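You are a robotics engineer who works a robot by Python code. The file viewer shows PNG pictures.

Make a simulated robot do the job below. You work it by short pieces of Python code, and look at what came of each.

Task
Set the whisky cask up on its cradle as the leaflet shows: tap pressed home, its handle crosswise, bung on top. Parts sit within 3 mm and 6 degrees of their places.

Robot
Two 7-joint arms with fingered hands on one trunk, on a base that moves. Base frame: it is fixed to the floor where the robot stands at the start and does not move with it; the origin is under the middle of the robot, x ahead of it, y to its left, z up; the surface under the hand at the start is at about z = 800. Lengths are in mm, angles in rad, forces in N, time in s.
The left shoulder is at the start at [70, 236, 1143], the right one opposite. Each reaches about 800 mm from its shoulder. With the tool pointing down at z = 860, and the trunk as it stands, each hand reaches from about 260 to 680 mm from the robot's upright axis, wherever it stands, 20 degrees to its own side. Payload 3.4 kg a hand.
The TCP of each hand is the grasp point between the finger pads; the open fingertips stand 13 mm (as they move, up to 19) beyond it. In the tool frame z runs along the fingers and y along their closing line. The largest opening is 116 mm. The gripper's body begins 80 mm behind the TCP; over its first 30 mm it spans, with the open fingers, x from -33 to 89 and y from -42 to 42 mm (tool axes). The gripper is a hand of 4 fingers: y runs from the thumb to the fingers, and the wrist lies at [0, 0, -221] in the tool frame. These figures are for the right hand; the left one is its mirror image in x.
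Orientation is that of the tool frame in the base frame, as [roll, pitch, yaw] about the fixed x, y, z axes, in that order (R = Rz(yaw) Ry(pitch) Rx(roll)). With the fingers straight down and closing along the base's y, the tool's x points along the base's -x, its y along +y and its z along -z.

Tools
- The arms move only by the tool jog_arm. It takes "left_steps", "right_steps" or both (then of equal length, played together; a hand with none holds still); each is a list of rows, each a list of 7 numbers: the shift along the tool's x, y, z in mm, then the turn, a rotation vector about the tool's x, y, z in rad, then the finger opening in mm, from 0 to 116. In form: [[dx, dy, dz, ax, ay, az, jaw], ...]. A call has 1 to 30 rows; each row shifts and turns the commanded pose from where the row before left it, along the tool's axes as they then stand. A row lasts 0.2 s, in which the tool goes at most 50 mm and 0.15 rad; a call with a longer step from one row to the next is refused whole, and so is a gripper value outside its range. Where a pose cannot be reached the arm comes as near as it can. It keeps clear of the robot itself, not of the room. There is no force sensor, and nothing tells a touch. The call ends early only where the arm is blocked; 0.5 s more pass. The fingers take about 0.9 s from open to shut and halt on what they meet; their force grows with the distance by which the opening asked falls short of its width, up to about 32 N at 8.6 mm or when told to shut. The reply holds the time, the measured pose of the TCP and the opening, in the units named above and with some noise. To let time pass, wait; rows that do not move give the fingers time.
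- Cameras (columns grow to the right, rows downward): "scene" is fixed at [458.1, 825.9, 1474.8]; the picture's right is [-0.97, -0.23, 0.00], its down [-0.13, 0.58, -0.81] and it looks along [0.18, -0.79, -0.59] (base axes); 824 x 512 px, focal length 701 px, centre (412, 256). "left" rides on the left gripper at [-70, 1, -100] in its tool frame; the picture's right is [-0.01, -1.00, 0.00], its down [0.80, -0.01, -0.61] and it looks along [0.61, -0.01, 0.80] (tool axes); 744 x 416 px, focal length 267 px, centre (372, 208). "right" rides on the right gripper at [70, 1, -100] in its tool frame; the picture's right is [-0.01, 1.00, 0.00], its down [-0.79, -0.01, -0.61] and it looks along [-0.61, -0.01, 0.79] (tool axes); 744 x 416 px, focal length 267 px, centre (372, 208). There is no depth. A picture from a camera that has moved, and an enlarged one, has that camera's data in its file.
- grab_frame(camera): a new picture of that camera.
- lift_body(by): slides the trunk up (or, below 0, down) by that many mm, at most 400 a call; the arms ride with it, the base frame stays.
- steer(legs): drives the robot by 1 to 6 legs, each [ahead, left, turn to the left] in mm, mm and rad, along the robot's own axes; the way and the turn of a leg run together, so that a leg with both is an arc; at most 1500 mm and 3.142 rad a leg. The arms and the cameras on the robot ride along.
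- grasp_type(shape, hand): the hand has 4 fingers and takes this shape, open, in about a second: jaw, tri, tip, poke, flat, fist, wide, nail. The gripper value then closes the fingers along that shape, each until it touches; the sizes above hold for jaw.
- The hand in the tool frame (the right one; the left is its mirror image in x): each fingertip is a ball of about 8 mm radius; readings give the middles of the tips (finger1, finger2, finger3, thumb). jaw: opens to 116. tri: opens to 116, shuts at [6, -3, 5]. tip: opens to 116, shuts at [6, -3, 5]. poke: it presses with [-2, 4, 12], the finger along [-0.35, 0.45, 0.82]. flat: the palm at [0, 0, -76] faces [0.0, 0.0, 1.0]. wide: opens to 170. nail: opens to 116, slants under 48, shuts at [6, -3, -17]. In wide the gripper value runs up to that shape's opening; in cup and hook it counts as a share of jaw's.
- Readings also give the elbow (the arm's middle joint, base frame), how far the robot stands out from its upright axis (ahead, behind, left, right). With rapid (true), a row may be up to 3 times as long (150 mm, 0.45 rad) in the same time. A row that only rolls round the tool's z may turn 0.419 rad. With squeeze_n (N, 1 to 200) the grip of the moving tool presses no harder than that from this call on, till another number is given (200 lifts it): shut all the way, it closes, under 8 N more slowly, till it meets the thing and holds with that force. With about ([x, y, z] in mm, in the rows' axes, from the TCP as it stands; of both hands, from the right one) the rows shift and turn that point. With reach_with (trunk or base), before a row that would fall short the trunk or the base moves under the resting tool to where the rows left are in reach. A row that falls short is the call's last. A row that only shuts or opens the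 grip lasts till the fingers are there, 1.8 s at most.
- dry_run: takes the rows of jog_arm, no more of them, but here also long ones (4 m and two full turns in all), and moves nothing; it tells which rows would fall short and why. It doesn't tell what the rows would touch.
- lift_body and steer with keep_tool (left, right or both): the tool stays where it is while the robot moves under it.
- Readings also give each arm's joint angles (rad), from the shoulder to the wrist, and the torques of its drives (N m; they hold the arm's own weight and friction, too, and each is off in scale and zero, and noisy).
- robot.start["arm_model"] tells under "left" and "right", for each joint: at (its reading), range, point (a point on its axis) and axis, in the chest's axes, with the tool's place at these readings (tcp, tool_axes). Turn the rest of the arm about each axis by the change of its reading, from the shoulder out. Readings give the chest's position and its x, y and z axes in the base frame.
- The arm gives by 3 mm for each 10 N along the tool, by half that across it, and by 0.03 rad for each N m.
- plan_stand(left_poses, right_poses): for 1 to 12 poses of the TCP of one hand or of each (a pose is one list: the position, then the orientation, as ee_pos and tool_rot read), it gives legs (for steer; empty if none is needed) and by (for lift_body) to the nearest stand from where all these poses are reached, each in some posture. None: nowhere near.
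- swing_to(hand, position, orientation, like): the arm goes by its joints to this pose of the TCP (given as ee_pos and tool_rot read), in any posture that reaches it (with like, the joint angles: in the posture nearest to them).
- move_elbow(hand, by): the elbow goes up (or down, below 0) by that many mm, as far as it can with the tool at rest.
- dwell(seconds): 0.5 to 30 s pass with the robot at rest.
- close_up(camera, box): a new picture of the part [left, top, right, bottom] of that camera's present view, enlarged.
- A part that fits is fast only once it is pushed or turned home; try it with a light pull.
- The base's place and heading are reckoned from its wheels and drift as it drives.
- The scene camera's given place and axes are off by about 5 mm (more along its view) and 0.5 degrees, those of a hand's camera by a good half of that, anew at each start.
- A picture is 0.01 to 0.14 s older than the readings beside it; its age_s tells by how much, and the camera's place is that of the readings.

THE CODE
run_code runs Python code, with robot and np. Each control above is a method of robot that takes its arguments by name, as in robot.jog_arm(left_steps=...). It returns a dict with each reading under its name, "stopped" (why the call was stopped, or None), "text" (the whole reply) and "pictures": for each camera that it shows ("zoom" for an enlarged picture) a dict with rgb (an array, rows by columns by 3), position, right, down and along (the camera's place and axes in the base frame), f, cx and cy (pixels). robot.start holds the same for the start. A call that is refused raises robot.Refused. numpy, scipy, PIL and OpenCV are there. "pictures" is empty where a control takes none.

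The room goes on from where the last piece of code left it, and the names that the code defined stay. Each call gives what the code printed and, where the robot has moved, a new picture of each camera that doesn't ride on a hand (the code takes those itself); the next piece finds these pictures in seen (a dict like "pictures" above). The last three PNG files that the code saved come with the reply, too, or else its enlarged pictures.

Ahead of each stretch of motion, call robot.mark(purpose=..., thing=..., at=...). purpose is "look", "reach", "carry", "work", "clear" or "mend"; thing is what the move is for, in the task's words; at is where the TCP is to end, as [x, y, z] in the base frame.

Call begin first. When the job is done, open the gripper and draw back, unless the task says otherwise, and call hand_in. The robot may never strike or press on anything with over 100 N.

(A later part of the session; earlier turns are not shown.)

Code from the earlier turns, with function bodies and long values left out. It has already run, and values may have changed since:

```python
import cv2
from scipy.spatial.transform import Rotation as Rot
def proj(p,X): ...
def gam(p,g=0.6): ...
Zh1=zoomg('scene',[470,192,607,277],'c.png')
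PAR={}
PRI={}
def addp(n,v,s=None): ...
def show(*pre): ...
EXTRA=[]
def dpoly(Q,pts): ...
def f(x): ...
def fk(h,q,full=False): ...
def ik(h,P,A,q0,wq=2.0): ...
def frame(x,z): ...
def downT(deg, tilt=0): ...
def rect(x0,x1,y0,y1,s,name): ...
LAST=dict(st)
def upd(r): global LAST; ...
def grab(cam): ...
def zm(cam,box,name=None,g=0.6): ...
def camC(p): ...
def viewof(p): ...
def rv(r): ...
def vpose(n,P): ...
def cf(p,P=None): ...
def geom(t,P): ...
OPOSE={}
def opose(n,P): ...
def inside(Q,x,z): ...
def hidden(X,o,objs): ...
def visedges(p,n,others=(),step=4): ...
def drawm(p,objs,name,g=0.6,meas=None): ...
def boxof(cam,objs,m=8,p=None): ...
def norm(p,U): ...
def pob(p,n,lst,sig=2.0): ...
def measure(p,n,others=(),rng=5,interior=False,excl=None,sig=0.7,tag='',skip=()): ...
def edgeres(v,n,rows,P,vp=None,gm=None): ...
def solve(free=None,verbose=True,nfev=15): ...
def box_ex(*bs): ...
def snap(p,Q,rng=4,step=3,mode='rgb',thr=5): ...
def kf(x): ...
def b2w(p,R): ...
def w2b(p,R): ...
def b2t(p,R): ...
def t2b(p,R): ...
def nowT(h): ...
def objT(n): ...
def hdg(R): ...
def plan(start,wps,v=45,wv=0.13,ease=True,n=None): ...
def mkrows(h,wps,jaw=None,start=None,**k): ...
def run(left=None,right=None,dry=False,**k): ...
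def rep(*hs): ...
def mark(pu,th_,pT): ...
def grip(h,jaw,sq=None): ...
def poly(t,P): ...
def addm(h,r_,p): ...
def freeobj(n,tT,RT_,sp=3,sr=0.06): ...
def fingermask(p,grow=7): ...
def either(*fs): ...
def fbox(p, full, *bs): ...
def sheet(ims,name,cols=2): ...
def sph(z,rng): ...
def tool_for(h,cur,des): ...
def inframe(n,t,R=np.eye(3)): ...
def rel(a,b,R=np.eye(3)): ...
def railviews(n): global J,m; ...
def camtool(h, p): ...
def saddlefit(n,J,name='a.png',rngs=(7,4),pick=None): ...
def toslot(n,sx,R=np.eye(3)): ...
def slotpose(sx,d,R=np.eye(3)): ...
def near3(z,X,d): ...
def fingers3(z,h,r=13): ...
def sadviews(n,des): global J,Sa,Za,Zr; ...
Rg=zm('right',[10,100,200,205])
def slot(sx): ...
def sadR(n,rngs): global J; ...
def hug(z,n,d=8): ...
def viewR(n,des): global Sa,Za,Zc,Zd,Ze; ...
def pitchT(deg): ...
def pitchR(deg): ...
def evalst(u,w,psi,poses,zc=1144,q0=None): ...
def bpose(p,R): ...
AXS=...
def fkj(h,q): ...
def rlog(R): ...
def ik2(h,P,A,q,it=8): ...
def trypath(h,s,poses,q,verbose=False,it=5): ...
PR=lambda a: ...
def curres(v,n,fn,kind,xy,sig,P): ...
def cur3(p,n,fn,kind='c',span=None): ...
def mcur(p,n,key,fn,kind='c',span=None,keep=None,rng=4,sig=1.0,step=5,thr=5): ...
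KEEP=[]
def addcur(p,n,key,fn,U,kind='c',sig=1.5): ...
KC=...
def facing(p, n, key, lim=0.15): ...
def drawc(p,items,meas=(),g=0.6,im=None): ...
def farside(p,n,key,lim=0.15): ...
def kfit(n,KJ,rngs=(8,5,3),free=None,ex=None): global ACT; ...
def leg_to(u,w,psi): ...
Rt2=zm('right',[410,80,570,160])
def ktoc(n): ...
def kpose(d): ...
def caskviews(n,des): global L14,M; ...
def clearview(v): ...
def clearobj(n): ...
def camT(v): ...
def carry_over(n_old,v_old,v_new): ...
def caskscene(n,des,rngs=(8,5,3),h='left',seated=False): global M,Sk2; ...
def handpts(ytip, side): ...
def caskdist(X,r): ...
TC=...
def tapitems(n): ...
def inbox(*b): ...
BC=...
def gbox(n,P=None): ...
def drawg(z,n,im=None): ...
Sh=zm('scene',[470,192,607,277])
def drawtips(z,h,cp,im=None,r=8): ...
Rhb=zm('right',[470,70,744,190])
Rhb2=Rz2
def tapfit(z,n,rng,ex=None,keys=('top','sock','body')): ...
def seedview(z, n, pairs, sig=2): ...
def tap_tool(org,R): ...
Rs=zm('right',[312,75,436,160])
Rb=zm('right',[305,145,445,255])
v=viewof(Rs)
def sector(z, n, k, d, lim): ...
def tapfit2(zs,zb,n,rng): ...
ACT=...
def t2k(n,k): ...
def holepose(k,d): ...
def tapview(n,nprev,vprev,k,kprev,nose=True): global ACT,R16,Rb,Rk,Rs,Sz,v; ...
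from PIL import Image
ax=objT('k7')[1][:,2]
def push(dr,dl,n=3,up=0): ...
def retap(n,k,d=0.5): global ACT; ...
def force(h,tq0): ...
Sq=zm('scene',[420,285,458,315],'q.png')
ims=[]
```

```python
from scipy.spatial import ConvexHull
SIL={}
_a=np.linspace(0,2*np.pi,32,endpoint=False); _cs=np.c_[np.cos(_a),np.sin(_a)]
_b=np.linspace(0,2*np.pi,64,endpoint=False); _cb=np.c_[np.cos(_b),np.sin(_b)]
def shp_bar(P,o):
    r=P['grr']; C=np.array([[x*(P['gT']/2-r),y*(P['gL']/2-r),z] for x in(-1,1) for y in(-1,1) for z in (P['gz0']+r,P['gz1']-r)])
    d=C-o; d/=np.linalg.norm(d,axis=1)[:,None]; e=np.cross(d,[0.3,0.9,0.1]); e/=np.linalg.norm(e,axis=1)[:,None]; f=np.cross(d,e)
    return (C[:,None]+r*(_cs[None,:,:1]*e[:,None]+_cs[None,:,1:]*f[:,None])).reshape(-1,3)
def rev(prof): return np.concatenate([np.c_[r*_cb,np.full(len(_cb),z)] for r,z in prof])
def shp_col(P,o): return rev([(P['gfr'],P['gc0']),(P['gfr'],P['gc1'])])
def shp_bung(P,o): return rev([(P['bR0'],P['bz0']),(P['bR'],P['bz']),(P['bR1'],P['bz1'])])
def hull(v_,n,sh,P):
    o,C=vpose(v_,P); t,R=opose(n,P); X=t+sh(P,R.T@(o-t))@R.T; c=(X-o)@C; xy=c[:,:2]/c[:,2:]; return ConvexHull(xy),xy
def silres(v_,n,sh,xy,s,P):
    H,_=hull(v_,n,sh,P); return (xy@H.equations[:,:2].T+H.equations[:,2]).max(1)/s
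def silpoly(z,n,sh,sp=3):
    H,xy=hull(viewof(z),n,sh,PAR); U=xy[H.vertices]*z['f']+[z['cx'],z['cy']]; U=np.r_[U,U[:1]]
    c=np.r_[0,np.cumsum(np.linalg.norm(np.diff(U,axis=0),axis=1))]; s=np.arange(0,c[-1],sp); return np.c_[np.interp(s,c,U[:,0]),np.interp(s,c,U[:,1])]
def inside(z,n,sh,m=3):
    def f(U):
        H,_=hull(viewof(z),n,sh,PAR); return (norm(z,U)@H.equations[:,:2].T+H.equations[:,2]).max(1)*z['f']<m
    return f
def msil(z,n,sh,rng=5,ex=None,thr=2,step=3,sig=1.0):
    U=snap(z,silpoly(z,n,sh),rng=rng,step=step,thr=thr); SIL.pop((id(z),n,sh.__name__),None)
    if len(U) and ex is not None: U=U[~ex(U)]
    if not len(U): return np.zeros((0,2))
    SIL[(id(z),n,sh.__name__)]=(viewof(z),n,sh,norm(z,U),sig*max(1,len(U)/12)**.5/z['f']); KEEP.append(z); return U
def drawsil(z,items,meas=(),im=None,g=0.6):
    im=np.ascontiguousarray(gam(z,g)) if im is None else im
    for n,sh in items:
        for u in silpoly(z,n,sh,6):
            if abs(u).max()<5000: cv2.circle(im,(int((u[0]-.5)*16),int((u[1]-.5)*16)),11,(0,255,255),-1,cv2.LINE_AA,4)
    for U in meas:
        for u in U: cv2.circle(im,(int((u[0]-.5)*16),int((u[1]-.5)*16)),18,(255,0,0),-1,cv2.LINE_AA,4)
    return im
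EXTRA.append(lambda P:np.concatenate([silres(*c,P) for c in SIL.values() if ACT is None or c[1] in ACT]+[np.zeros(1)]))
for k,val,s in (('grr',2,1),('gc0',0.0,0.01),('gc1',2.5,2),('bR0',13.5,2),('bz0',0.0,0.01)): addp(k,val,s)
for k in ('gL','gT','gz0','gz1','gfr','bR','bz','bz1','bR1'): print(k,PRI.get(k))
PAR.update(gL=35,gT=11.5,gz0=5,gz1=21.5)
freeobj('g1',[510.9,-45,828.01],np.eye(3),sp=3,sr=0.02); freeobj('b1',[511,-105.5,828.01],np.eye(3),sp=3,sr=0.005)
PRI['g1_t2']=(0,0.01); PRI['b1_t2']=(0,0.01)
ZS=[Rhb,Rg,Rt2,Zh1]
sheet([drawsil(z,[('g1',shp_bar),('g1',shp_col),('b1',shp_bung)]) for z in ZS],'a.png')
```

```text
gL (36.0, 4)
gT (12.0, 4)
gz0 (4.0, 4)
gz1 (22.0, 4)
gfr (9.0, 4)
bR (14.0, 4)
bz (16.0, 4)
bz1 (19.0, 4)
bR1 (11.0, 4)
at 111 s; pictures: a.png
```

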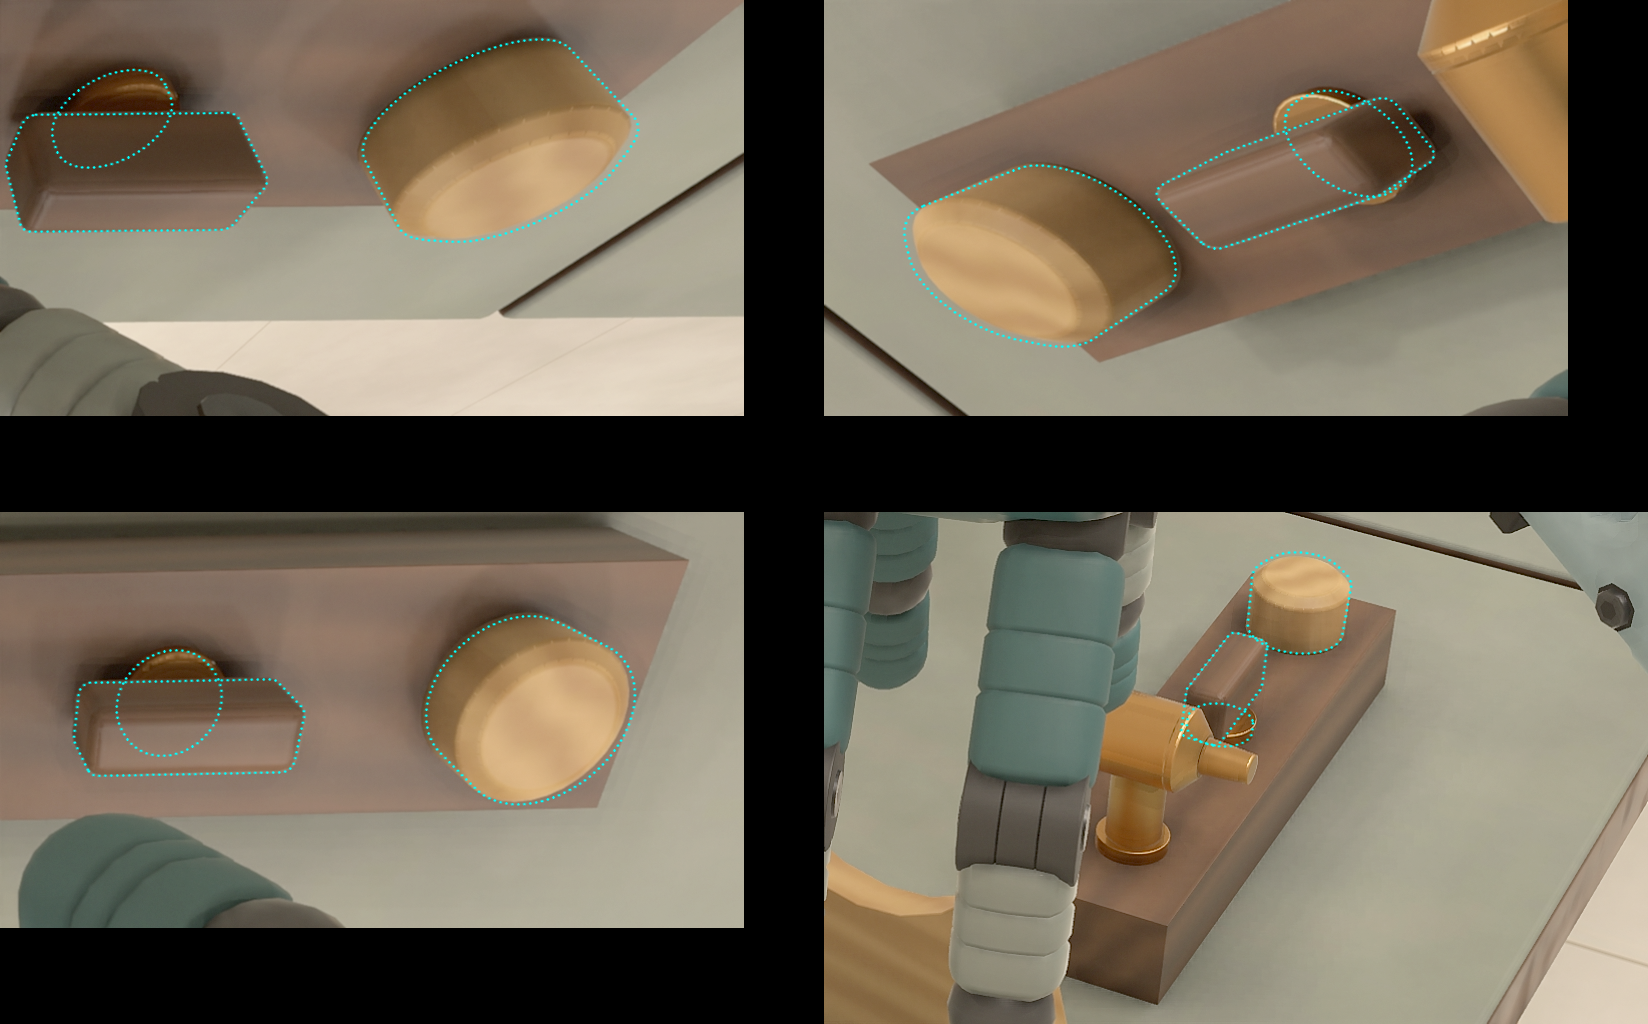

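```python
PAR.update(gc1=4.0,gz0=6.0,bz=15,bz1=18); PAR['g1_t1']=-0.5
GP=('gL','gT','gz0','gz1','gfr','grr','gc1'); BP=('bR','bz','bz1','bR1','bR0')
for rng in (9,6,4):
    M={}
    for z in ZS:
        exb=box_ex((340,170,400,260)) if z is Zh1 else None
        M[id(z)]=[msil(z,'g1',shp_bar,rng,ex=exb),msil(z,'g1',shp_col,rng,ex=either(inside(z,'g1',shp_bar,6),exb) if exb else inside(z,'g1',shp_bar,6)),msil(z,'b1',shp_bung,rng)]
    ACT=['g1']; solve(free=('g1_',)+GP,verbose=False); ACT=['b1']; solve(free=('b1_','bR','bz'),verbose=False); ACT=None
print({k:round(PAR[k],2) for k in GP+BP})
for n in ('g1','b1'): print(n,objT(n)[0],np.degrees(Rot.from_matrix(objT(n)[1]).as_rotvec()))
print(objT('t0')[0] if 't0' in OPOSE else None)
sheet([drawsil(z,[('g1',shp_bar),('g1',shp_col),('b1',shp_bung)],M[id(z)]) for z in ZS],'a.png')
```

```text
{'gL': np.float64(35.66), 'gT': np.float64(11.74), 'gz0': np.float64(3.83), 'gz1': np.float64(21.92), 'gfr': np.float64(8.9), 'grr': np.float64(2.93), 'gc1': np.float64(5.07), 'bR': np.float64(13.98), 'bz': np.float64(14.92), 'bz1': np.float64(18.26), 'bR1': np.float64(10.68), 'bR0': np.float64(13.92)}
g1 [510.77 -45.23 828.01] [-0.55  0.49 -0.01]
b1 [ 510.98 -105.12  828.01] [ 0.15 -0.06 -0.01]
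[510.73  20.04 828.01]
at 111 s; pictures: a.png
```

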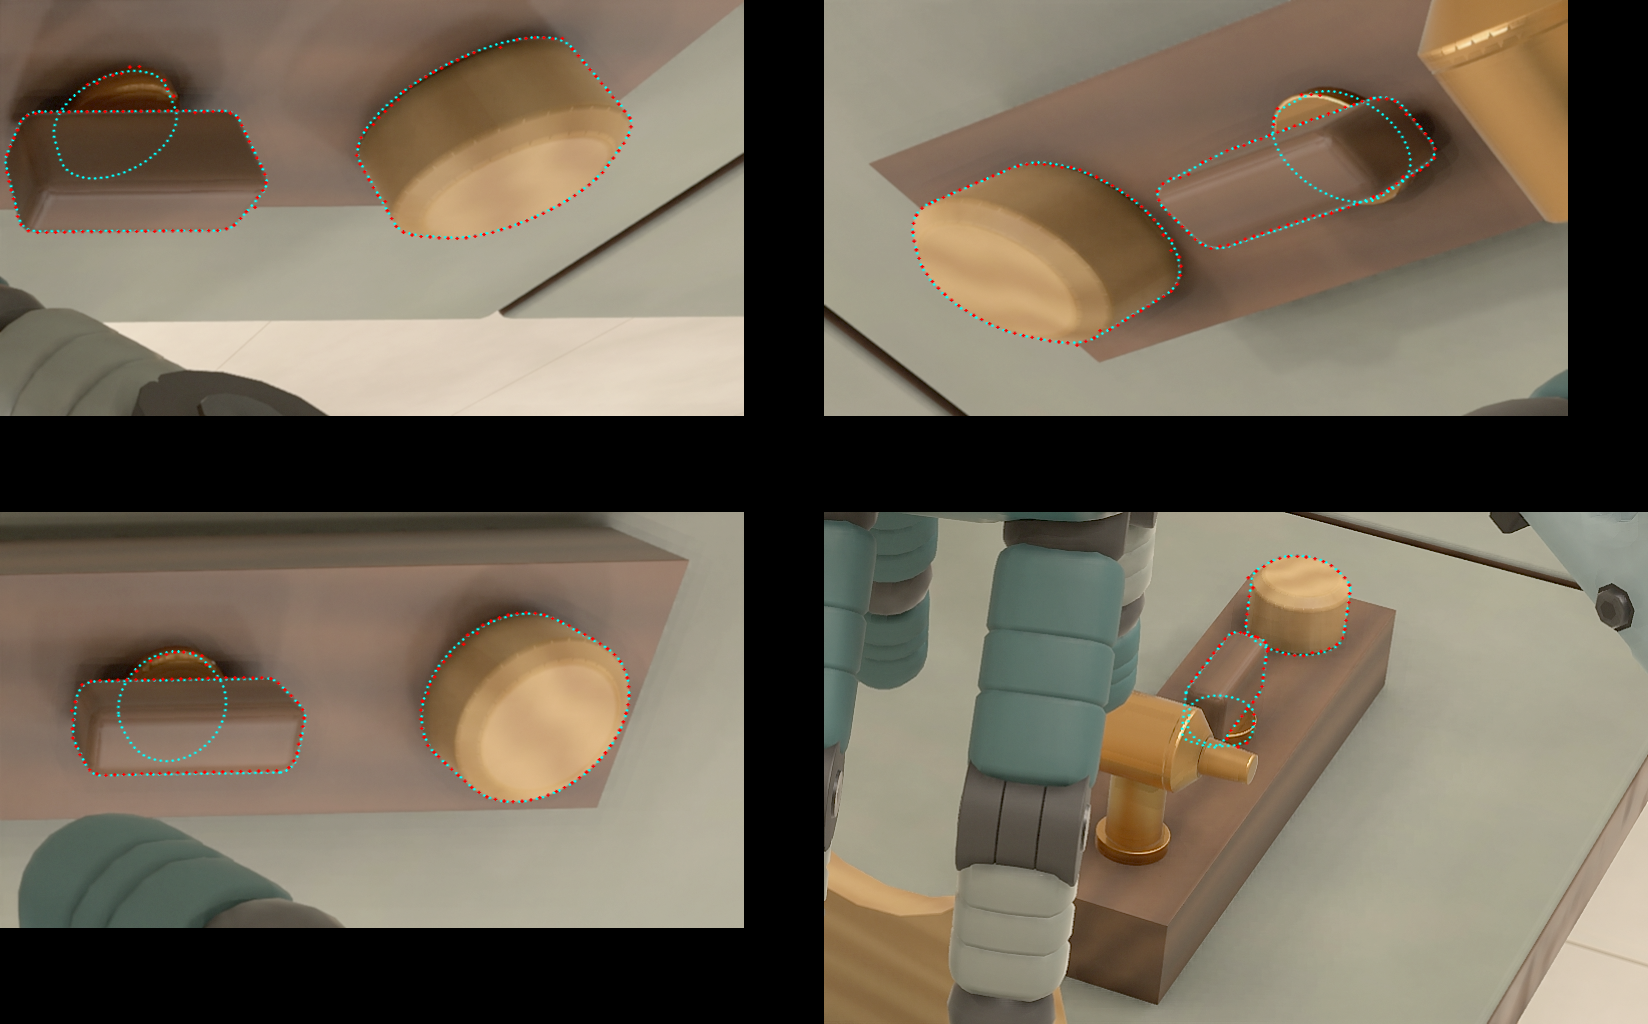

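```python
PAR.update(gL=35.7,gT=11.75)
GH=pitchR(64); PIN=np.array([19,0.2,4.2])
hp=np.array([510.8,-45.1,828.0+15])
gpose=(hp-GH@PIN,GH); pre=(gpose[0]+[-4,0,28],GH)
p0,G0=nowT('right'); pl,Gl=nowT('left')
s0=(p0-ax*2.0,G0)
r0=mkrows('right',[s0],n=1,ease=False,jaw=0); l0=mkrows('left',[(pl+ax*1.3,Gl)],n=1,ease=False)
wps=[(p0+[-22,-0.3,2],G0),(p0+[-52,-3,12],pitchR(19)),(np.array([455,150,895.]),pitchR(40)),(np.array([478,0,890.]),pitchR(60)),pre]
r1=mkrows('right',wps,start=(p0,G0),jaw=lambda i,n:min(48,32+max(0,i-1)*4))
run(right=r1,dry=True)
_,P_,R_=plan((p0,G0),wps)
for P1,R1 in zip(P_,R_): print(P1.round(1),(P1+R1@[19,0,5]).round(1),(P1+R1@[-19,0,5]).round(1))
sock=inframe('t9',[PAR['tt'],0,PAR['tb']])[0]; print('socket',sock)
ins=(sock+[0,0,15]-GH@PIN,GH)
rr=mkrows('right',wps+[gpose,(gpose[0]+[0,0,40],GH),(ins[0]+[-25,-90,35],GH),(ins[0]+[0,0,22],GH),ins],start=(p0,G0),jaw=40,v=49,ease=False)
print(len(rr))
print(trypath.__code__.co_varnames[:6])
```

```text
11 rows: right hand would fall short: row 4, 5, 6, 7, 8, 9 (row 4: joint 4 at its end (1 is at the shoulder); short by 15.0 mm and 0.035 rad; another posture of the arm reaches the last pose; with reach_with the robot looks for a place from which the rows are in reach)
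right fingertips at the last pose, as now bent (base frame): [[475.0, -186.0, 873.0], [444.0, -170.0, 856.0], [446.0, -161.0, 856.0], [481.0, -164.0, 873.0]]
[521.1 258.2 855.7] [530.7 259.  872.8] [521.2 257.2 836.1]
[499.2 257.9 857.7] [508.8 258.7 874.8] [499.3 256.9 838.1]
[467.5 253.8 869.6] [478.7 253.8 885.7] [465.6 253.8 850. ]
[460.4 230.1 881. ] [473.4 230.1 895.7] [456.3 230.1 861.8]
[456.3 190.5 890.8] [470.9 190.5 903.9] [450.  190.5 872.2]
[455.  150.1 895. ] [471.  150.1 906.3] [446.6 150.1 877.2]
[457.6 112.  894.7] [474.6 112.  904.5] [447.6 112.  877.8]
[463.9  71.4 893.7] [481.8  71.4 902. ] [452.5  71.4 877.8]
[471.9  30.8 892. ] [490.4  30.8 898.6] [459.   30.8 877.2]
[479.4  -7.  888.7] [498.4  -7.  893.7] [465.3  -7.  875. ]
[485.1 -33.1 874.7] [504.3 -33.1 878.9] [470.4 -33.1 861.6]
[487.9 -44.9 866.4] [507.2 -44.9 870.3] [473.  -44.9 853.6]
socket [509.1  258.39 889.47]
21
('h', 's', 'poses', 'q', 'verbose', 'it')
at 111 s; pictures: scene
```

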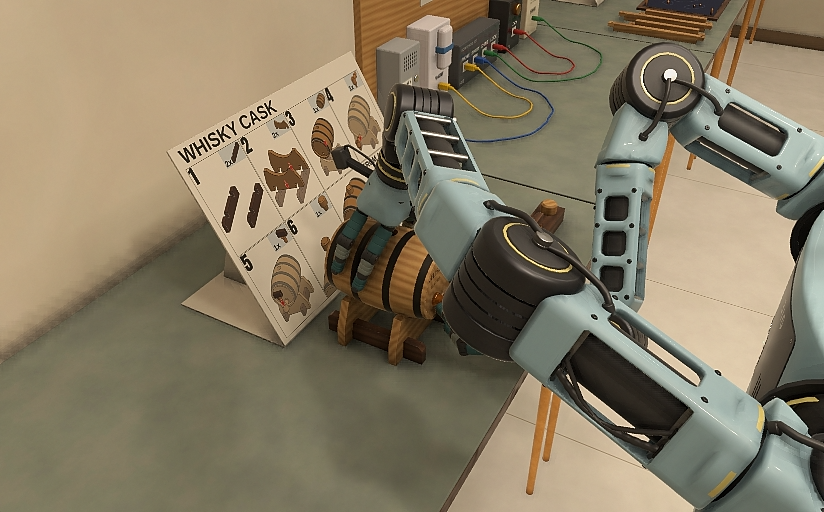

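```python
print([AXS['right'][5]])
q=np.array(LAST['right_joint angles'])
def jchk(h,wps,start=None,q=None,**k):
    q=np.array(LAST[h+'_joint angles']) if q is None else q; e,R,_,_=fkj(h,q); p0_,G0_=nowT(h); Rb=G0_@R.T; c=p0_-Rb@e
    _,P_,R_=plan(start or (p0_,G0_),wps,**k)
    for P1,R1 in zip(P_[1:],R_[1:]):
        q,er,mg,pts=ik2(h,Rb.T@(P1-c),Rb.T@R1,q,8); print(P1.round(),'mg %.2f er %.1f'%(mg,er),q.round(2),'tips',(P1+R1@[19,0,5]).round(),(P1+R1@[-19,0,5]).round())
    return q
wps=[(p0+[-22,-0.3,1],G0),(p0+[-45,-4,6],pitchR(20)),(np.array([480,215,868.]),pitchR(30)),(np.array([500,150,872.]),pitchR(43)),(np.array([500,40,876.]),pitchR(58)),pre]
jchk('right',wps)
r1=mkrows('right',wps,start=(p0,G0),jaw=lambda i,n:min(48,32+max(0,i-1)*4))
run(right=r1,dry=True)
```

```text
[array([[-1.15,  2.97],
       [-0.4 ,  2.57],
       [-2.57,  2.57],
       [ 0.03,  2.51],
       [-2.86,  2.86],
       [-2.01,  2.01],
       [-3.  ,  3.  ]])]
[499. 258. 857.] mg 0.27 er 0.0 [ 2.07 -0.05 -2.29  2.21 -2.56  1.68  0.92] tips [508. 259. 874.] [499. 257. 837.]
[476. 253. 862.] mg 0.19 er 0.0 [ 2.13  0.03 -2.22  2.32 -2.48  1.62  0.92] tips [487. 253. 878.] [474. 253. 843.]
[478. 227. 867.] mg 0.12 er 0.0 [ 2.18  0.21 -2.21  2.39 -2.43  1.49  0.81] tips [492. 227. 881.] [474. 227. 848.]
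[486. 196. 870.] mg 0.08 er 0.0 [ 2.21  0.43 -2.21  2.43 -2.39  1.35  0.63] tips [501. 196. 882.] [479. 196. 851.]
[499. 161. 871.] mg 0.10 er 0.0 [ 2.2   0.66 -2.19  2.42 -2.3   1.24  0.36] tips [515. 161. 883.] [490. 161. 854.]
[500. 123. 873.] mg 0.10 er 0.0 [ 2.18  0.89 -2.15  2.41 -2.18  1.2   0.1 ] tips [517. 123. 883.] [490. 123. 857.]
[500.  81. 875.] mg 0.13 er 0.0 [ 2.16  1.08 -2.09  2.39 -2.04  1.2  -0.17] tips [518.  81. 883.] [488.  81. 860.]
[500.  40. 876.] mg 0.19 er 0.0 [ 2.13  1.23 -2.03  2.32 -1.9   1.23 -0.42] tips [519.  40. 882.] [487.  40. 862.]
[496.  -1. 873.] mg 0.23 er 0.0 [ 2.09  1.36 -1.98  2.29 -1.84  1.27 -0.61] tips [515.  -1. 878.] [482.  -1. 860.]
[491. -31. 869.] mg 0.26 er 0.0 [ 2.04  1.45 -1.93  2.26 -1.8   1.29 -0.74] tips [510. -31. 873.] [476. -31. 856.]
[488. -45. 866.] mg 0.27 er 0.0 [ 2.01  1.49 -1.89  2.24 -1.79  1.3  -0.8 ] tips [507. -45. 870.] [473. -45. 854.]
11 rows: every row is in reach
right fingertips at the last pose, as now bent (base frame): [[475.0, -186.0, 873.0], [444.0, -170.0, 856.0], [446.0, -161.0, 856.0], [481.0, -163.0, 873.0]]
at 111 s; pictures: scene
```

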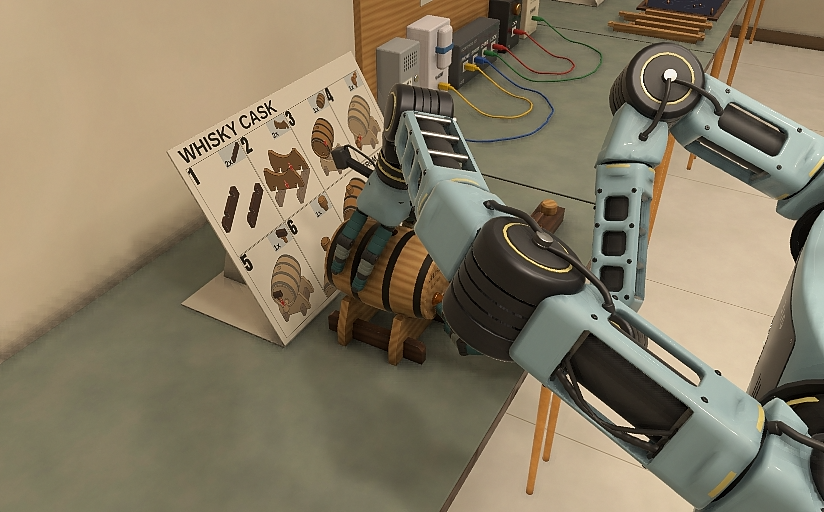

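```python
wps=[(p0+[-20,-0.3,1],G0),(np.array([485,256,884.]),pitchR(25)),(np.array([487,225,905.]),pitchR(38)),(np.array([502,150,902.]),pitchR(49)),(np.array([498,40,888.]),pitchR(60)),pre]
jchk('right',wps)
jw=lambda i,n:min(48,32+i*8)
r1=mkrows('right',wps,start=(p0,G0),jaw=jw)
run(right=r1,dry=True)
# clearance of finger spheres to the tap body
_,P_,R_=plan((p0,G0),wps,n=60,ease=False); tb=inframe('t9',[0,0,PAR['tb']])[0]
for i,(P1,R1) in enumerate(zip(P_[:30],R_[:30])):
    S=handpts(8+min(48,32+max(0,i-8)*1.4)/2,1); X=P1+S[:,:3]@R1.T; d=np.hypot(np.maximum(np.hypot(*(X-tb)[:,:2].T)-11.5,0),np.maximum(np.abs(X[:,2]-tb[2]+9)-21,0))-S[:,3]
    if i%2==0: print(i,P1.round(),d.min().round(1),caskdist(X,S[:,3]).min().round(1))
```

```text
[500. 258. 857.] mg 0.28 er 0.0 [ 2.07 -0.04 -2.29  2.21 -2.56  1.67  0.91] tips [510. 259. 874.] [500. 257. 837.]
[487. 257. 874.] mg 0.22 er 0.0 [ 2.15  0.06 -2.19  2.29 -2.44  1.58  0.84] tips [499. 257. 890.] [485. 257. 855.]
[485. 253. 891.] mg 0.20 er 0.0 [ 2.2   0.19 -2.11  2.32 -2.32  1.47  0.72] tips [499. 253. 905.] [481. 253. 872.]
[486. 235. 903.] mg 0.18 er 0.0 [ 2.23  0.35 -2.05  2.34 -2.19  1.38  0.55] tips [501. 235. 916.] [479. 235. 885.]
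[491. 207. 905.] mg 0.17 er 0.0 [ 2.23  0.52 -2.03  2.34 -2.1   1.31  0.36] tips [507. 207. 916.] [482. 207. 887.]
[501. 162. 903.] mg 0.17 er 0.0 [ 2.21  0.73 -2.04  2.34 -2.02  1.25  0.13] tips [518. 162. 912.] [491. 162. 886.]
[502. 121. 900.] mg 0.17 er 0.0 [ 2.19  0.92 -2.02  2.34 -1.95  1.24 -0.08] tips [520. 121. 907.] [490. 121. 884.]
[500.  79. 894.] mg 0.18 er 0.0 [ 2.16  1.08 -2.    2.33 -1.89  1.26 -0.28] tips [519.  79. 901.] [487.  79. 880.]
[498.  39. 888.] mg 0.22 er 0.0 [ 2.12  1.22 -1.97  2.3  -1.82  1.28 -0.47] tips [517.  39. 893.] [484.  39. 874.]
[494.  -1. 879.] mg 0.24 er 0.0 [ 2.07  1.36 -1.94  2.28 -1.81  1.3  -0.63] tips [513.  -1. 884.] [480.  -1. 866.]
[490. -31. 871.] mg 0.26 er 0.0 [ 2.03  1.45 -1.91  2.25 -1.79  1.3  -0.74] tips [509. -31. 875.] [475. -31. 858.]
[488. -45. 866.] mg 0.27 er 0.0 [ 1.99  1.49 -1.88  2.24 -1.79  1.3  -0.8 ] tips [507. -45. 870.] [473. -45. 854.]
12 rows: every row is in reach
right fingertips at the last pose, as now bent (base frame): [[475.0, -186.0, 873.0], [444.0, -170.0, 856.0], [446.0, -161.0, 856.0], [481.0, -164.0, 873.0]]
0 [521. 258. 856.] 8.9 -4.7
2 [505. 258. 856.] 2.9 11.7
4 [497. 258. 858.] 3.1 18.8
6 [492. 257. 864.] 3.5 23.4
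8 [488. 257. 871.] 4.2 26.7
10 [486. 257. 879.] 6.3 28.4
12 [485. 256. 885.] 9.2 28.5
14 [485. 253. 890.] 11.2 27.8
16 [485. 249. 895.] 13.0 26.9
18 [486. 242. 900.] 12.6 26.0
20 [486. 235. 903.] 10.5 25.0
22 [487. 227. 905.] 9.5 23.9
24 [488. 217. 905.] 10.1 22.1
26 [492. 204. 905.] 14.1 18.5
28 [496. 189. 904.] 23.5 14.2
at 111 s; pictures: scene
```

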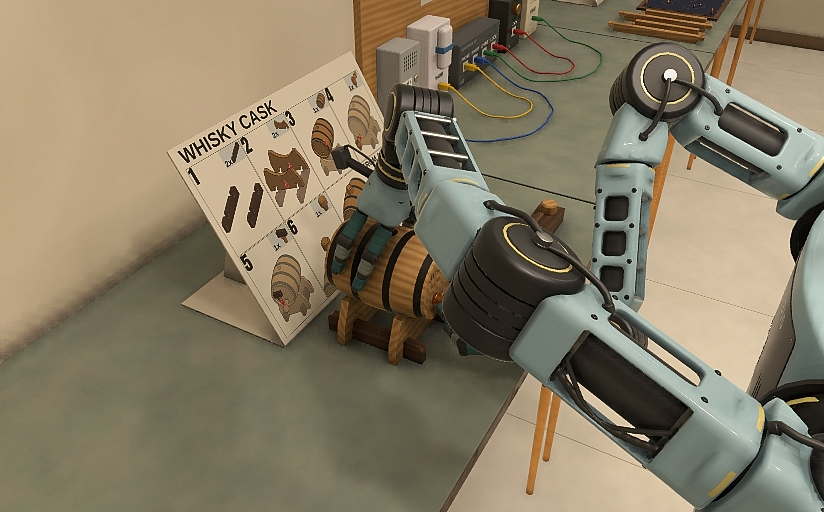

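```python
mark('clear','tap',wps[1][0])
run(left=mkrows('left',[(pl+ax*1.2,Gl)],n=2,ease=False),right=[[0,0,0,0,0,0,34]]*2)
print(LAST['right_grip_width'],LAST['right_fingertips'])
if LAST['right_grip_width']>28:
    mark('reach','handle',gpose[0])
    r1=mkrows('right',wps,jaw=lambda i,n:min(48,36+i*8))
    run(right=r1); rep()
    R17=grab('right'); addm('right',LAST,R17); Image.fromarray(gam(R17,0.7)).resize((1488,832)).save('r.png'); print(LAST['right_fingertips'])
```

```text
["left joints allow a turn about the tool's z of: [2.269, -3.665]", "right joints allow a turn about the tool's z of: [2.443, -1.047]"]
32.6 [[19.0, 24.0, 3.9], [-19.2, 24.9, 5.4], [-19.3, -24.4, 4.4], [18.0, -24.1, 5.0]]
["right joints allow a turn about the tool's z of: [3.665, -2.094]"]
left T [641.28 260.54 920.6 ] hdg -179.27 x [-0.951, -0.012, -0.309] z [0.309, 0.007, -0.951] grip 100.7 
   q [ 1.91 -0.01 -1.81  0.92 -1.41  1.4  -0.64] tq [10.94  0.29  4.49 -1.27  0.28  0.17  0.04] elbow [ 360.  479. 1114.]
right T [485.32 -44.45 867.  ] hdg 0.08 x [0.896, 0.001, 0.445] z [0.445, 0.0, -0.896] grip 46.9 
   q [ 2.3   1.48 -2.2   2.25 -1.78  1.28 -0.78] tq [ 6.35 -7.06  4.52 -1.04 -0.55 -0.29  0.04] elbow [ 143. -228. 1049.]
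t 115.6 chest z 1028.6
[[18.6, 32.9, 5.0], [-19.1, 31.6, 5.5], [-19.3, -30.6, 5.3], [18.7, -31.9, 5.3]]
at 116 s; pictures: scene, r.png
```

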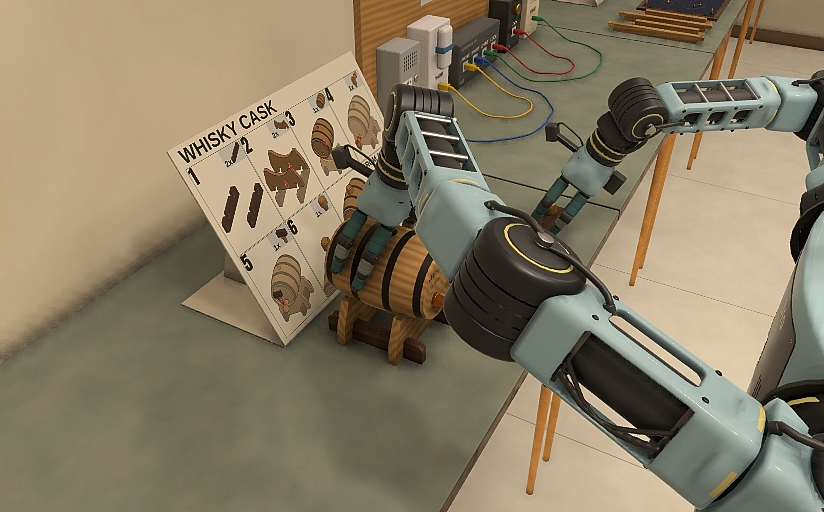

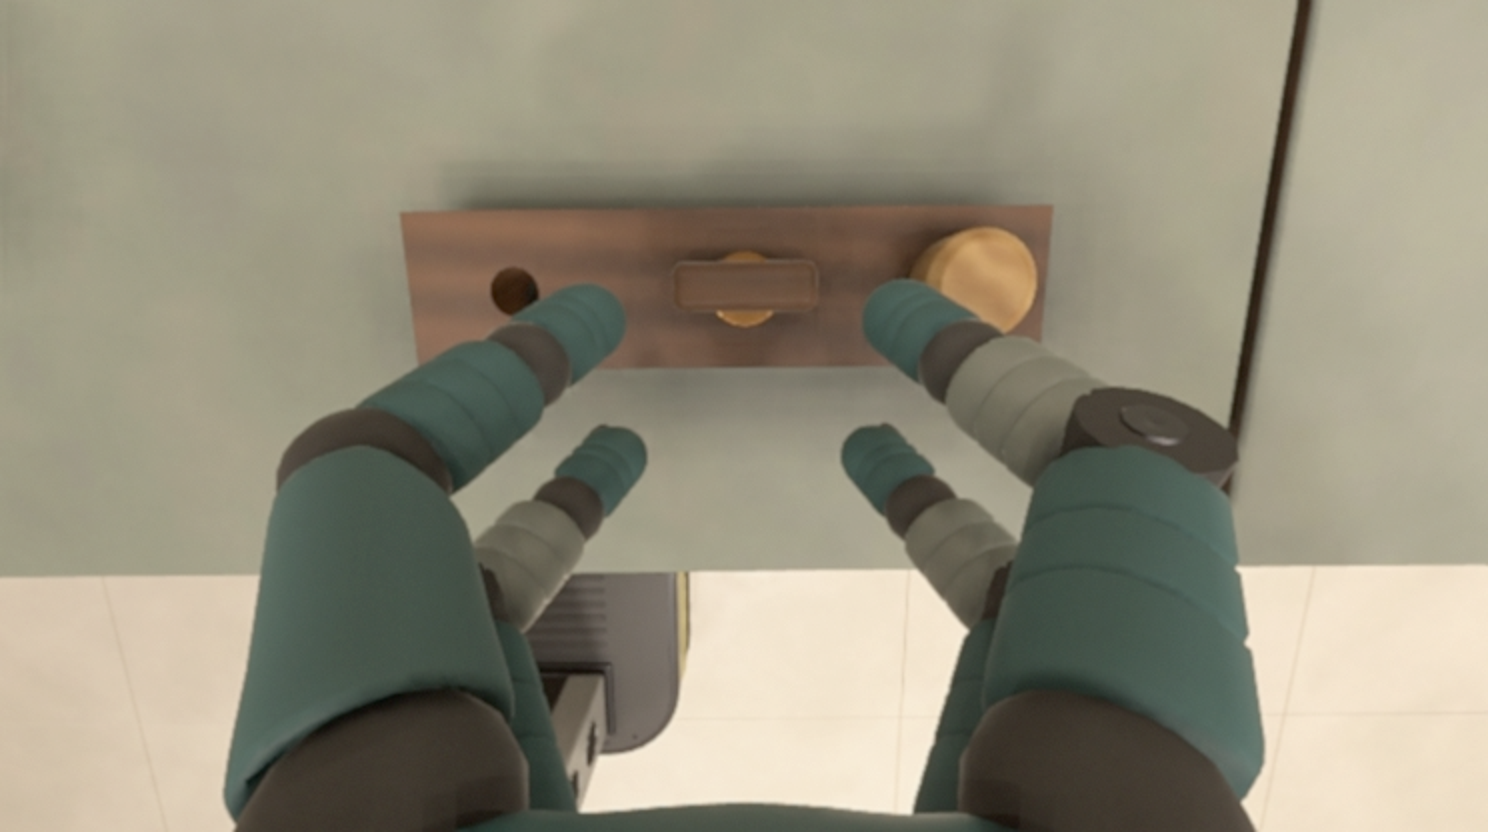

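```python
Ra=zm('right',[180,80,550,200]); Rh=zm('right',[310,110,434,180]); v=viewof(Ra)
for i in range(3): PRI[f'{v}_t{i}']=(0,3)
fm=fingers3(Ra,'right',12)
for rng in (12,6,4):
    u1=measure(Ra,'ho',rng=rng,excl=either(fm,inside(Ra,'b1',shp_bung,8)))
    m=[msil(Rh,'g1',shp_bar,rng*2),msil(Rh,'g1',shp_col,rng*2,ex=inside(Rh,'g1',shp_bar,6))]; mb=msil(Ra,'b1',shp_bung,rng,ex=fm)
    ACT=['g1','b1']; solve(free=(v+'_',),verbose=False); ACT=None
show(v+'_'); cp=camtool('right',Ra); print(cp[0],nowT('right')[0],np.degrees(Rot.from_matrix(cp[1]@GH.T).as_rotvec()))
print('pinch',cp[0]+cp[1]@PIN,'handle',objT('g1')[0])
sheet([drawtips(Ra,'right',cp,im=drawsil(Ra,[('g1',shp_bar),('b1',shp_bung)],[np.array(u1),mb])),drawsil(Rh,[('g1',shp_bar),('g1',shp_col)],m)],'a.png')
```

```text
v59_t0=0.54±0.19, v59_r0=0.02±0.08, v59_t1=0.60±0.19, v59_r1=0.06±0.08, v59_t2=0.19±0.20, v59_r2=0.04±0.06
[485.26 -44.5  866.28] [485.32 -44.45 867.  ] [-0.09 -0.54 -0.01]
pinch [504.13 -44.7  871.01] handle [510.77 -45.23 828.01]
at 116 s; pictures: a.png
```

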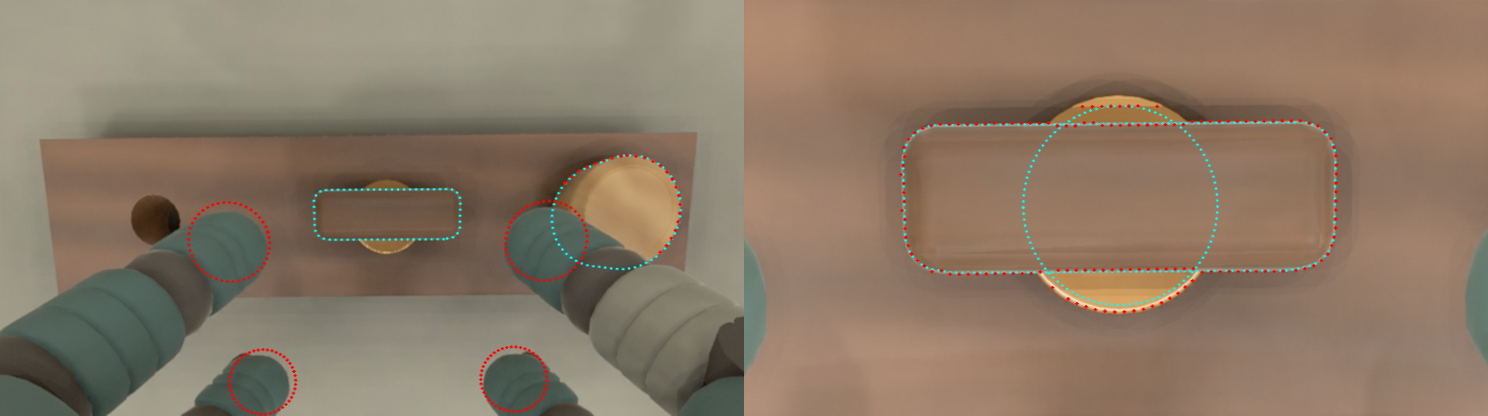

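```python
PAR['gfr']=9.7
tgt=np.array([510.85,-45.15,843.0]); d=tgt-(cp[0]+cp[1]@PIN); p0,G0=nowT('right')
rows=mkrows('right',[(p0+d*[0.85,1,0.45],G0),(p0+d,G0)],n=4,jaw=46)
run(right=rows); rep('right')
R18=grab('right'); addm('right',LAST,R18); vp=v
def holdview(vp,box=[150,70,580,210],hb=[300,110,444,191],use=('g1','b1')):
    global Ra,Rh,v,cp,ACT
    Ra=zm('right',box); Rh=zm('right',hb); v=viewof(Ra)
    for i in range(3): PRI[f'{v}_t{i}']=(0,3); PAR[f'{v}_t{i}']=PAR[f'{vp}_t{i}']
    fm=fingers3(Ra,'right',12); m=[];mb=np.zeros((0,2))
    for rng in (10,6,4):
        u1=measure(Ra,'ho',rng=rng,excl=either(fm,inside(Ra,'b1',shp_bung,8)))
        if 'g1' in use: m=[msil(Rh,'g1',shp_bar,rng*2,ex=fingers3(Rh,'right',9))]
        if 'b1' in use: mb=msil(Ra,'b1',shp_bung,rng,ex=fm)
        ACT=list(use); solve(free=(v+'_',),verbose=False); ACT=None
    show(v+'_'); cp=camtool('right',Ra); print('pinch',cp[0]+cp[1]@PIN,'reading',nowT('right')[0],cp[0])
    sheet([drawtips(Ra,'right',cp,im=drawsil(Ra,[('g1',shp_bar),('b1',shp_bung)],[np.array(u1),mb])),drawsil(Rh,[('g1',shp_bar),('g1',shp_col)],m)],'a.png')
holdview(vp)
```

```text
["right joints allow a turn about the tool's z of: [3.665, -2.269]"]
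right T [493.91 -44.81 837.8 ] hdg -0.03 x [0.897, -0.001, 0.441] z [0.441, -0.004, -0.897] grip 45.6 
   q [ 2.23  1.45 -2.23  2.23 -1.84  1.2  -0.76] tq [ 7.03 -5.42  4.41 -0.76 -0.46 -0.37  0.01] elbow [ 151. -230. 1052.]
t 116.9 chest z 1028.6
v60_t0=0.52±0.16, v60_r0=-0.01±0.08, v60_t1=0.80±0.15, v60_r1=0.07±0.07, v60_t2=0.31±0.16, v60_r2=0.06±0.06
pinch [512.21 -45.43 843.1 ] reading [493.91 -44.81 837.8 ] [493.32 -45.22 838.44]
at 117 s; pictures: scene, a.png
```

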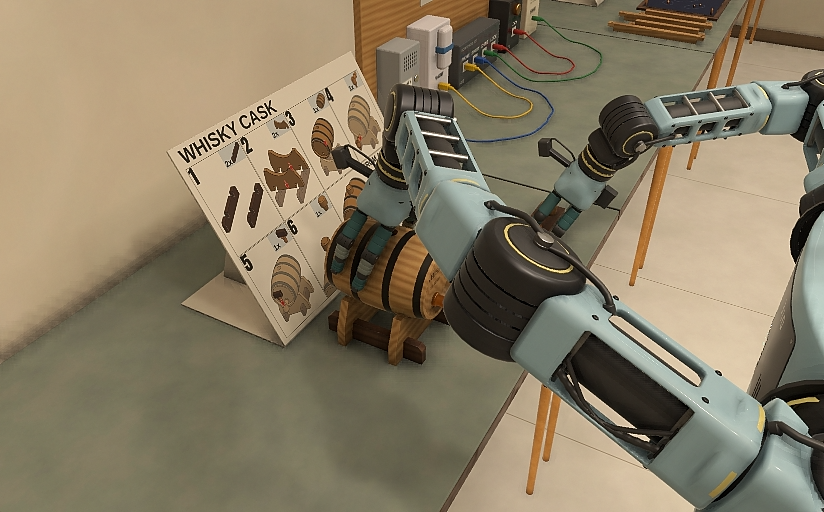

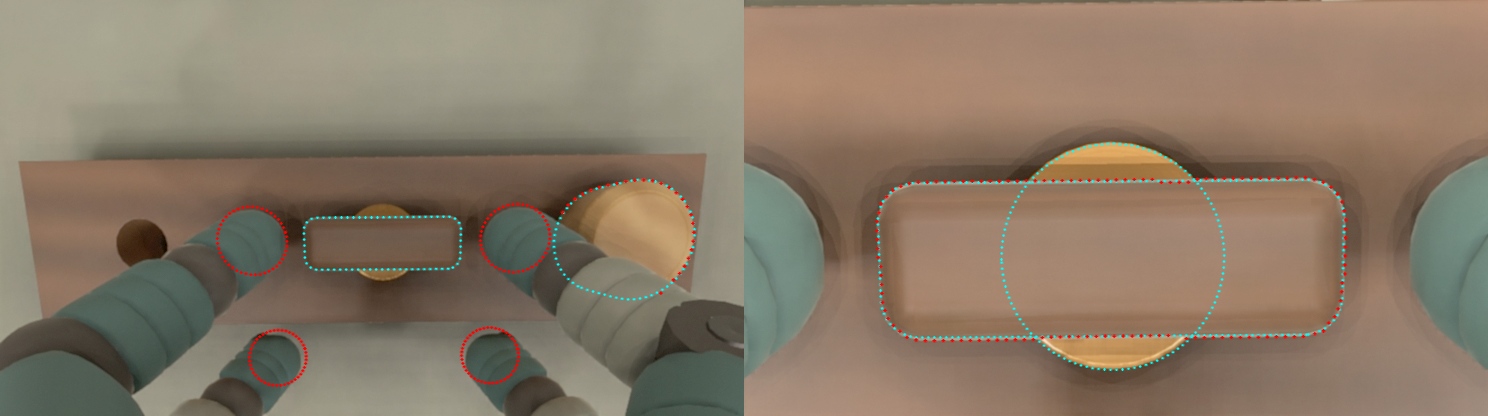

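```python
grip('right',20,sq=30)
if abs(LAST['right_fingertips'][0][1]-LAST['right_fingertips'][3][1])>49: grip('right',16)
Rh=zm('right',[300,110,444,191],'r.png'); rep()
```

```text
["right joints allow a turn about the tool's z of: [3.665, -2.269]"]
right grip 27.9 [[18.7, 25.0, 4.5], [-19.6, 4.6, -2.0], [-19.0, -5.8, -1.7], [17.8, -21.0, 3.3]]
left T [641.28 260.54 920.6 ] hdg -179.38 x [-0.951, -0.01, -0.309] z [0.309, 0.006, -0.951] grip 100.5 
   q [ 1.91 -0.01 -1.81  0.92 -1.41  1.4  -0.64] tq [10.7   0.79  4.53 -0.95  0.31  0.12  0.04] elbow [ 360.  479. 1114.]
right T [493.91 -44.81 837.8 ] hdg -0.03 x [0.897, -0.001, 0.441] z [0.441, -0.004, -0.897] grip 27.9 
   q [ 2.23  1.45 -2.23  2.23 -1.84  1.2  -0.76] tq [ 7.23 -6.16  4.59 -1.11 -0.49 -0.36 -0.02] elbow [ 151. -230. 1052.]
t 118.2 chest z 1028.6
at 118 s; pictures: scene, r.png
```

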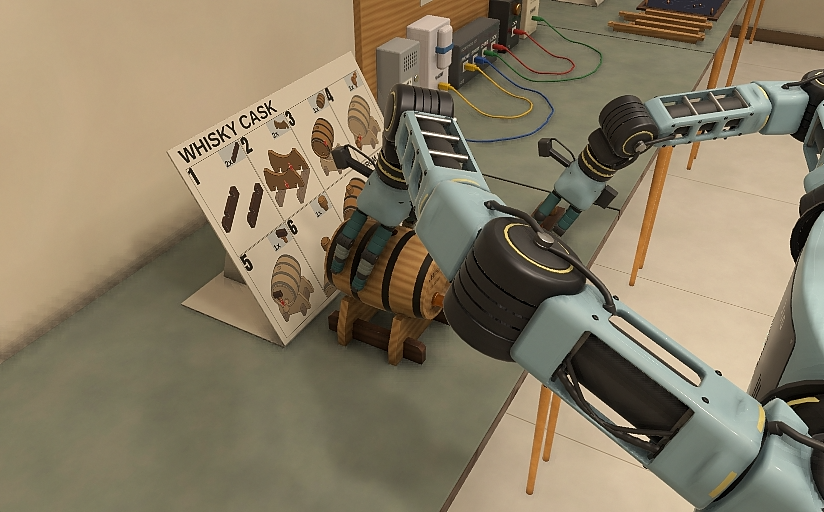

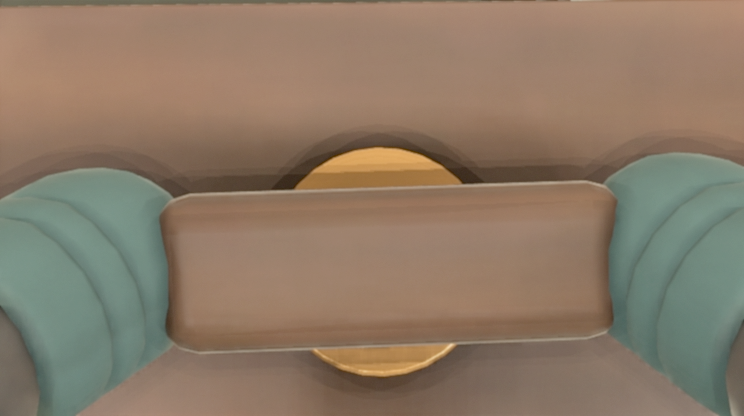

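```python
GP=None
def hfit(n,zs,rngs=(16,8,4),extra=None):
    global ACT
    for rng in rngs:
        M={}
        for z in zs:
            M[id(z)]=[msil(z,n,shp_bar,rng,ex=(lambda U,z=z:fingersil(z,n)(U))),msil(z,n,shp_col,rng,ex=inside(z,n,shp_bar,8))]
        ACT=[n]; solve(free=(n+'_',),verbose=False); ACT=None
    return M
def fingersil(z,n):  # the bar's ends are partly hidden by the pads
    t,R=opose(n,PAR); q=cf(z); U0=proj(q,[t+R@[0,s*18.5,19] for s in (-1,1)]); r=4.6*q['f']/((t+R@[0,0,19]-q['position'])@q['along'])
    return lambda U:np.any(np.linalg.norm(U[:,None]-U0[None],axis=2)<r,1)
PAR['gc1']=4.0; PAR['gfr']=9.8
freeobj('g2',objT('g1')[0]+[-0.3,-0.6,0],np.eye(3),sp=2,sr=0.04)
M=hfit('g2',[Rh]); print(objT('g2')[0],np.degrees(Rot.from_matrix(objT('g2')[1]).as_rotvec())); show('g2_')
im0=drawsil(Rh,[('g2',shp_bar),('g2',shp_col)],M[id(Rh)]); v2=viewof(Rh)
p0,G0=nowT('right')
mark('carry','handle',ins[0])
run(right=mkrows('right',[(p0+[0,0,30],G0)],n=4)); rep('right'); print(LAST['right_fingertips'])
R19=grab('right'); addm('right',LAST,R19); holdview(v,use=('b1',))
freeobj('g3',*carry_over('g2',v2,v),sp=2,sr=0.04); M=hfit('g3',[Rh]); print(objT('g3')[0],np.degrees(Rot.from_matrix(objT('g3')[1]).as_rotvec())); show('g3_')
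sheet([im0,drawsil(Rh,[('g3',shp_bar),('g3',shp_col)],M[id(Rh)]),gam(Ra,.6),gam(zm('scene',[505,170,601,230]),.6)],'a.png')
```

```text
[511.22 -45.35 829.36] [ 2.75 -0.02  1.4 ]
g2_t0=0.75±0.03, g2_r0=2.75±0.54, g2_t1=0.48±0.09, g2_r1=-0.02±0.14, g2_t2=1.35±0.23, g2_r2=1.40±0.15
["right joints allow a turn about the tool's z of: [3.665, -2.094]"]
right T [492.7  -46.07 868.9 ] hdg -0.03 x [0.897, -0.001, 0.441] z [0.441, -0.004, -0.897] grip 27.9 
   q [ 2.27  1.45 -2.16  2.22 -1.77  1.28 -0.79] tq [ 7.33 -6.62  4.54 -1.59 -0.5  -0.31  0.  ] elbow [ 149. -228. 1052.]
t 119.6 chest z 1028.6
[[18.7, 25.0, 4.5], [-19.6, 4.6, -2.0], [-19.0, -5.8, -1.7], [18.9, -21.0, 2.3]]
v62_t0=1.04±0.93, v62_r0=-0.00±0.08, v62_t1=-0.11±0.58, v62_r1=0.00±0.08, v62_t2=-0.42±1.77, v62_r2=0.00±0.08
pinch [511.45 -46.51 872.97] reading [492.7  -46.07 868.9 ] [492.55 -46.26 868.34]
[510.11 -46.89 858.68] [ 3.29 -0.77  0.37]
g3_t0=0.54±0.03, g3_r0=0.44±0.54, g3_t1=0.13±0.09, g3_r1=-0.86±0.14, g3_t2=-0.48±0.23, g3_r2=-0.87±0.14
at 120 s; pictures: scene, a.png
```

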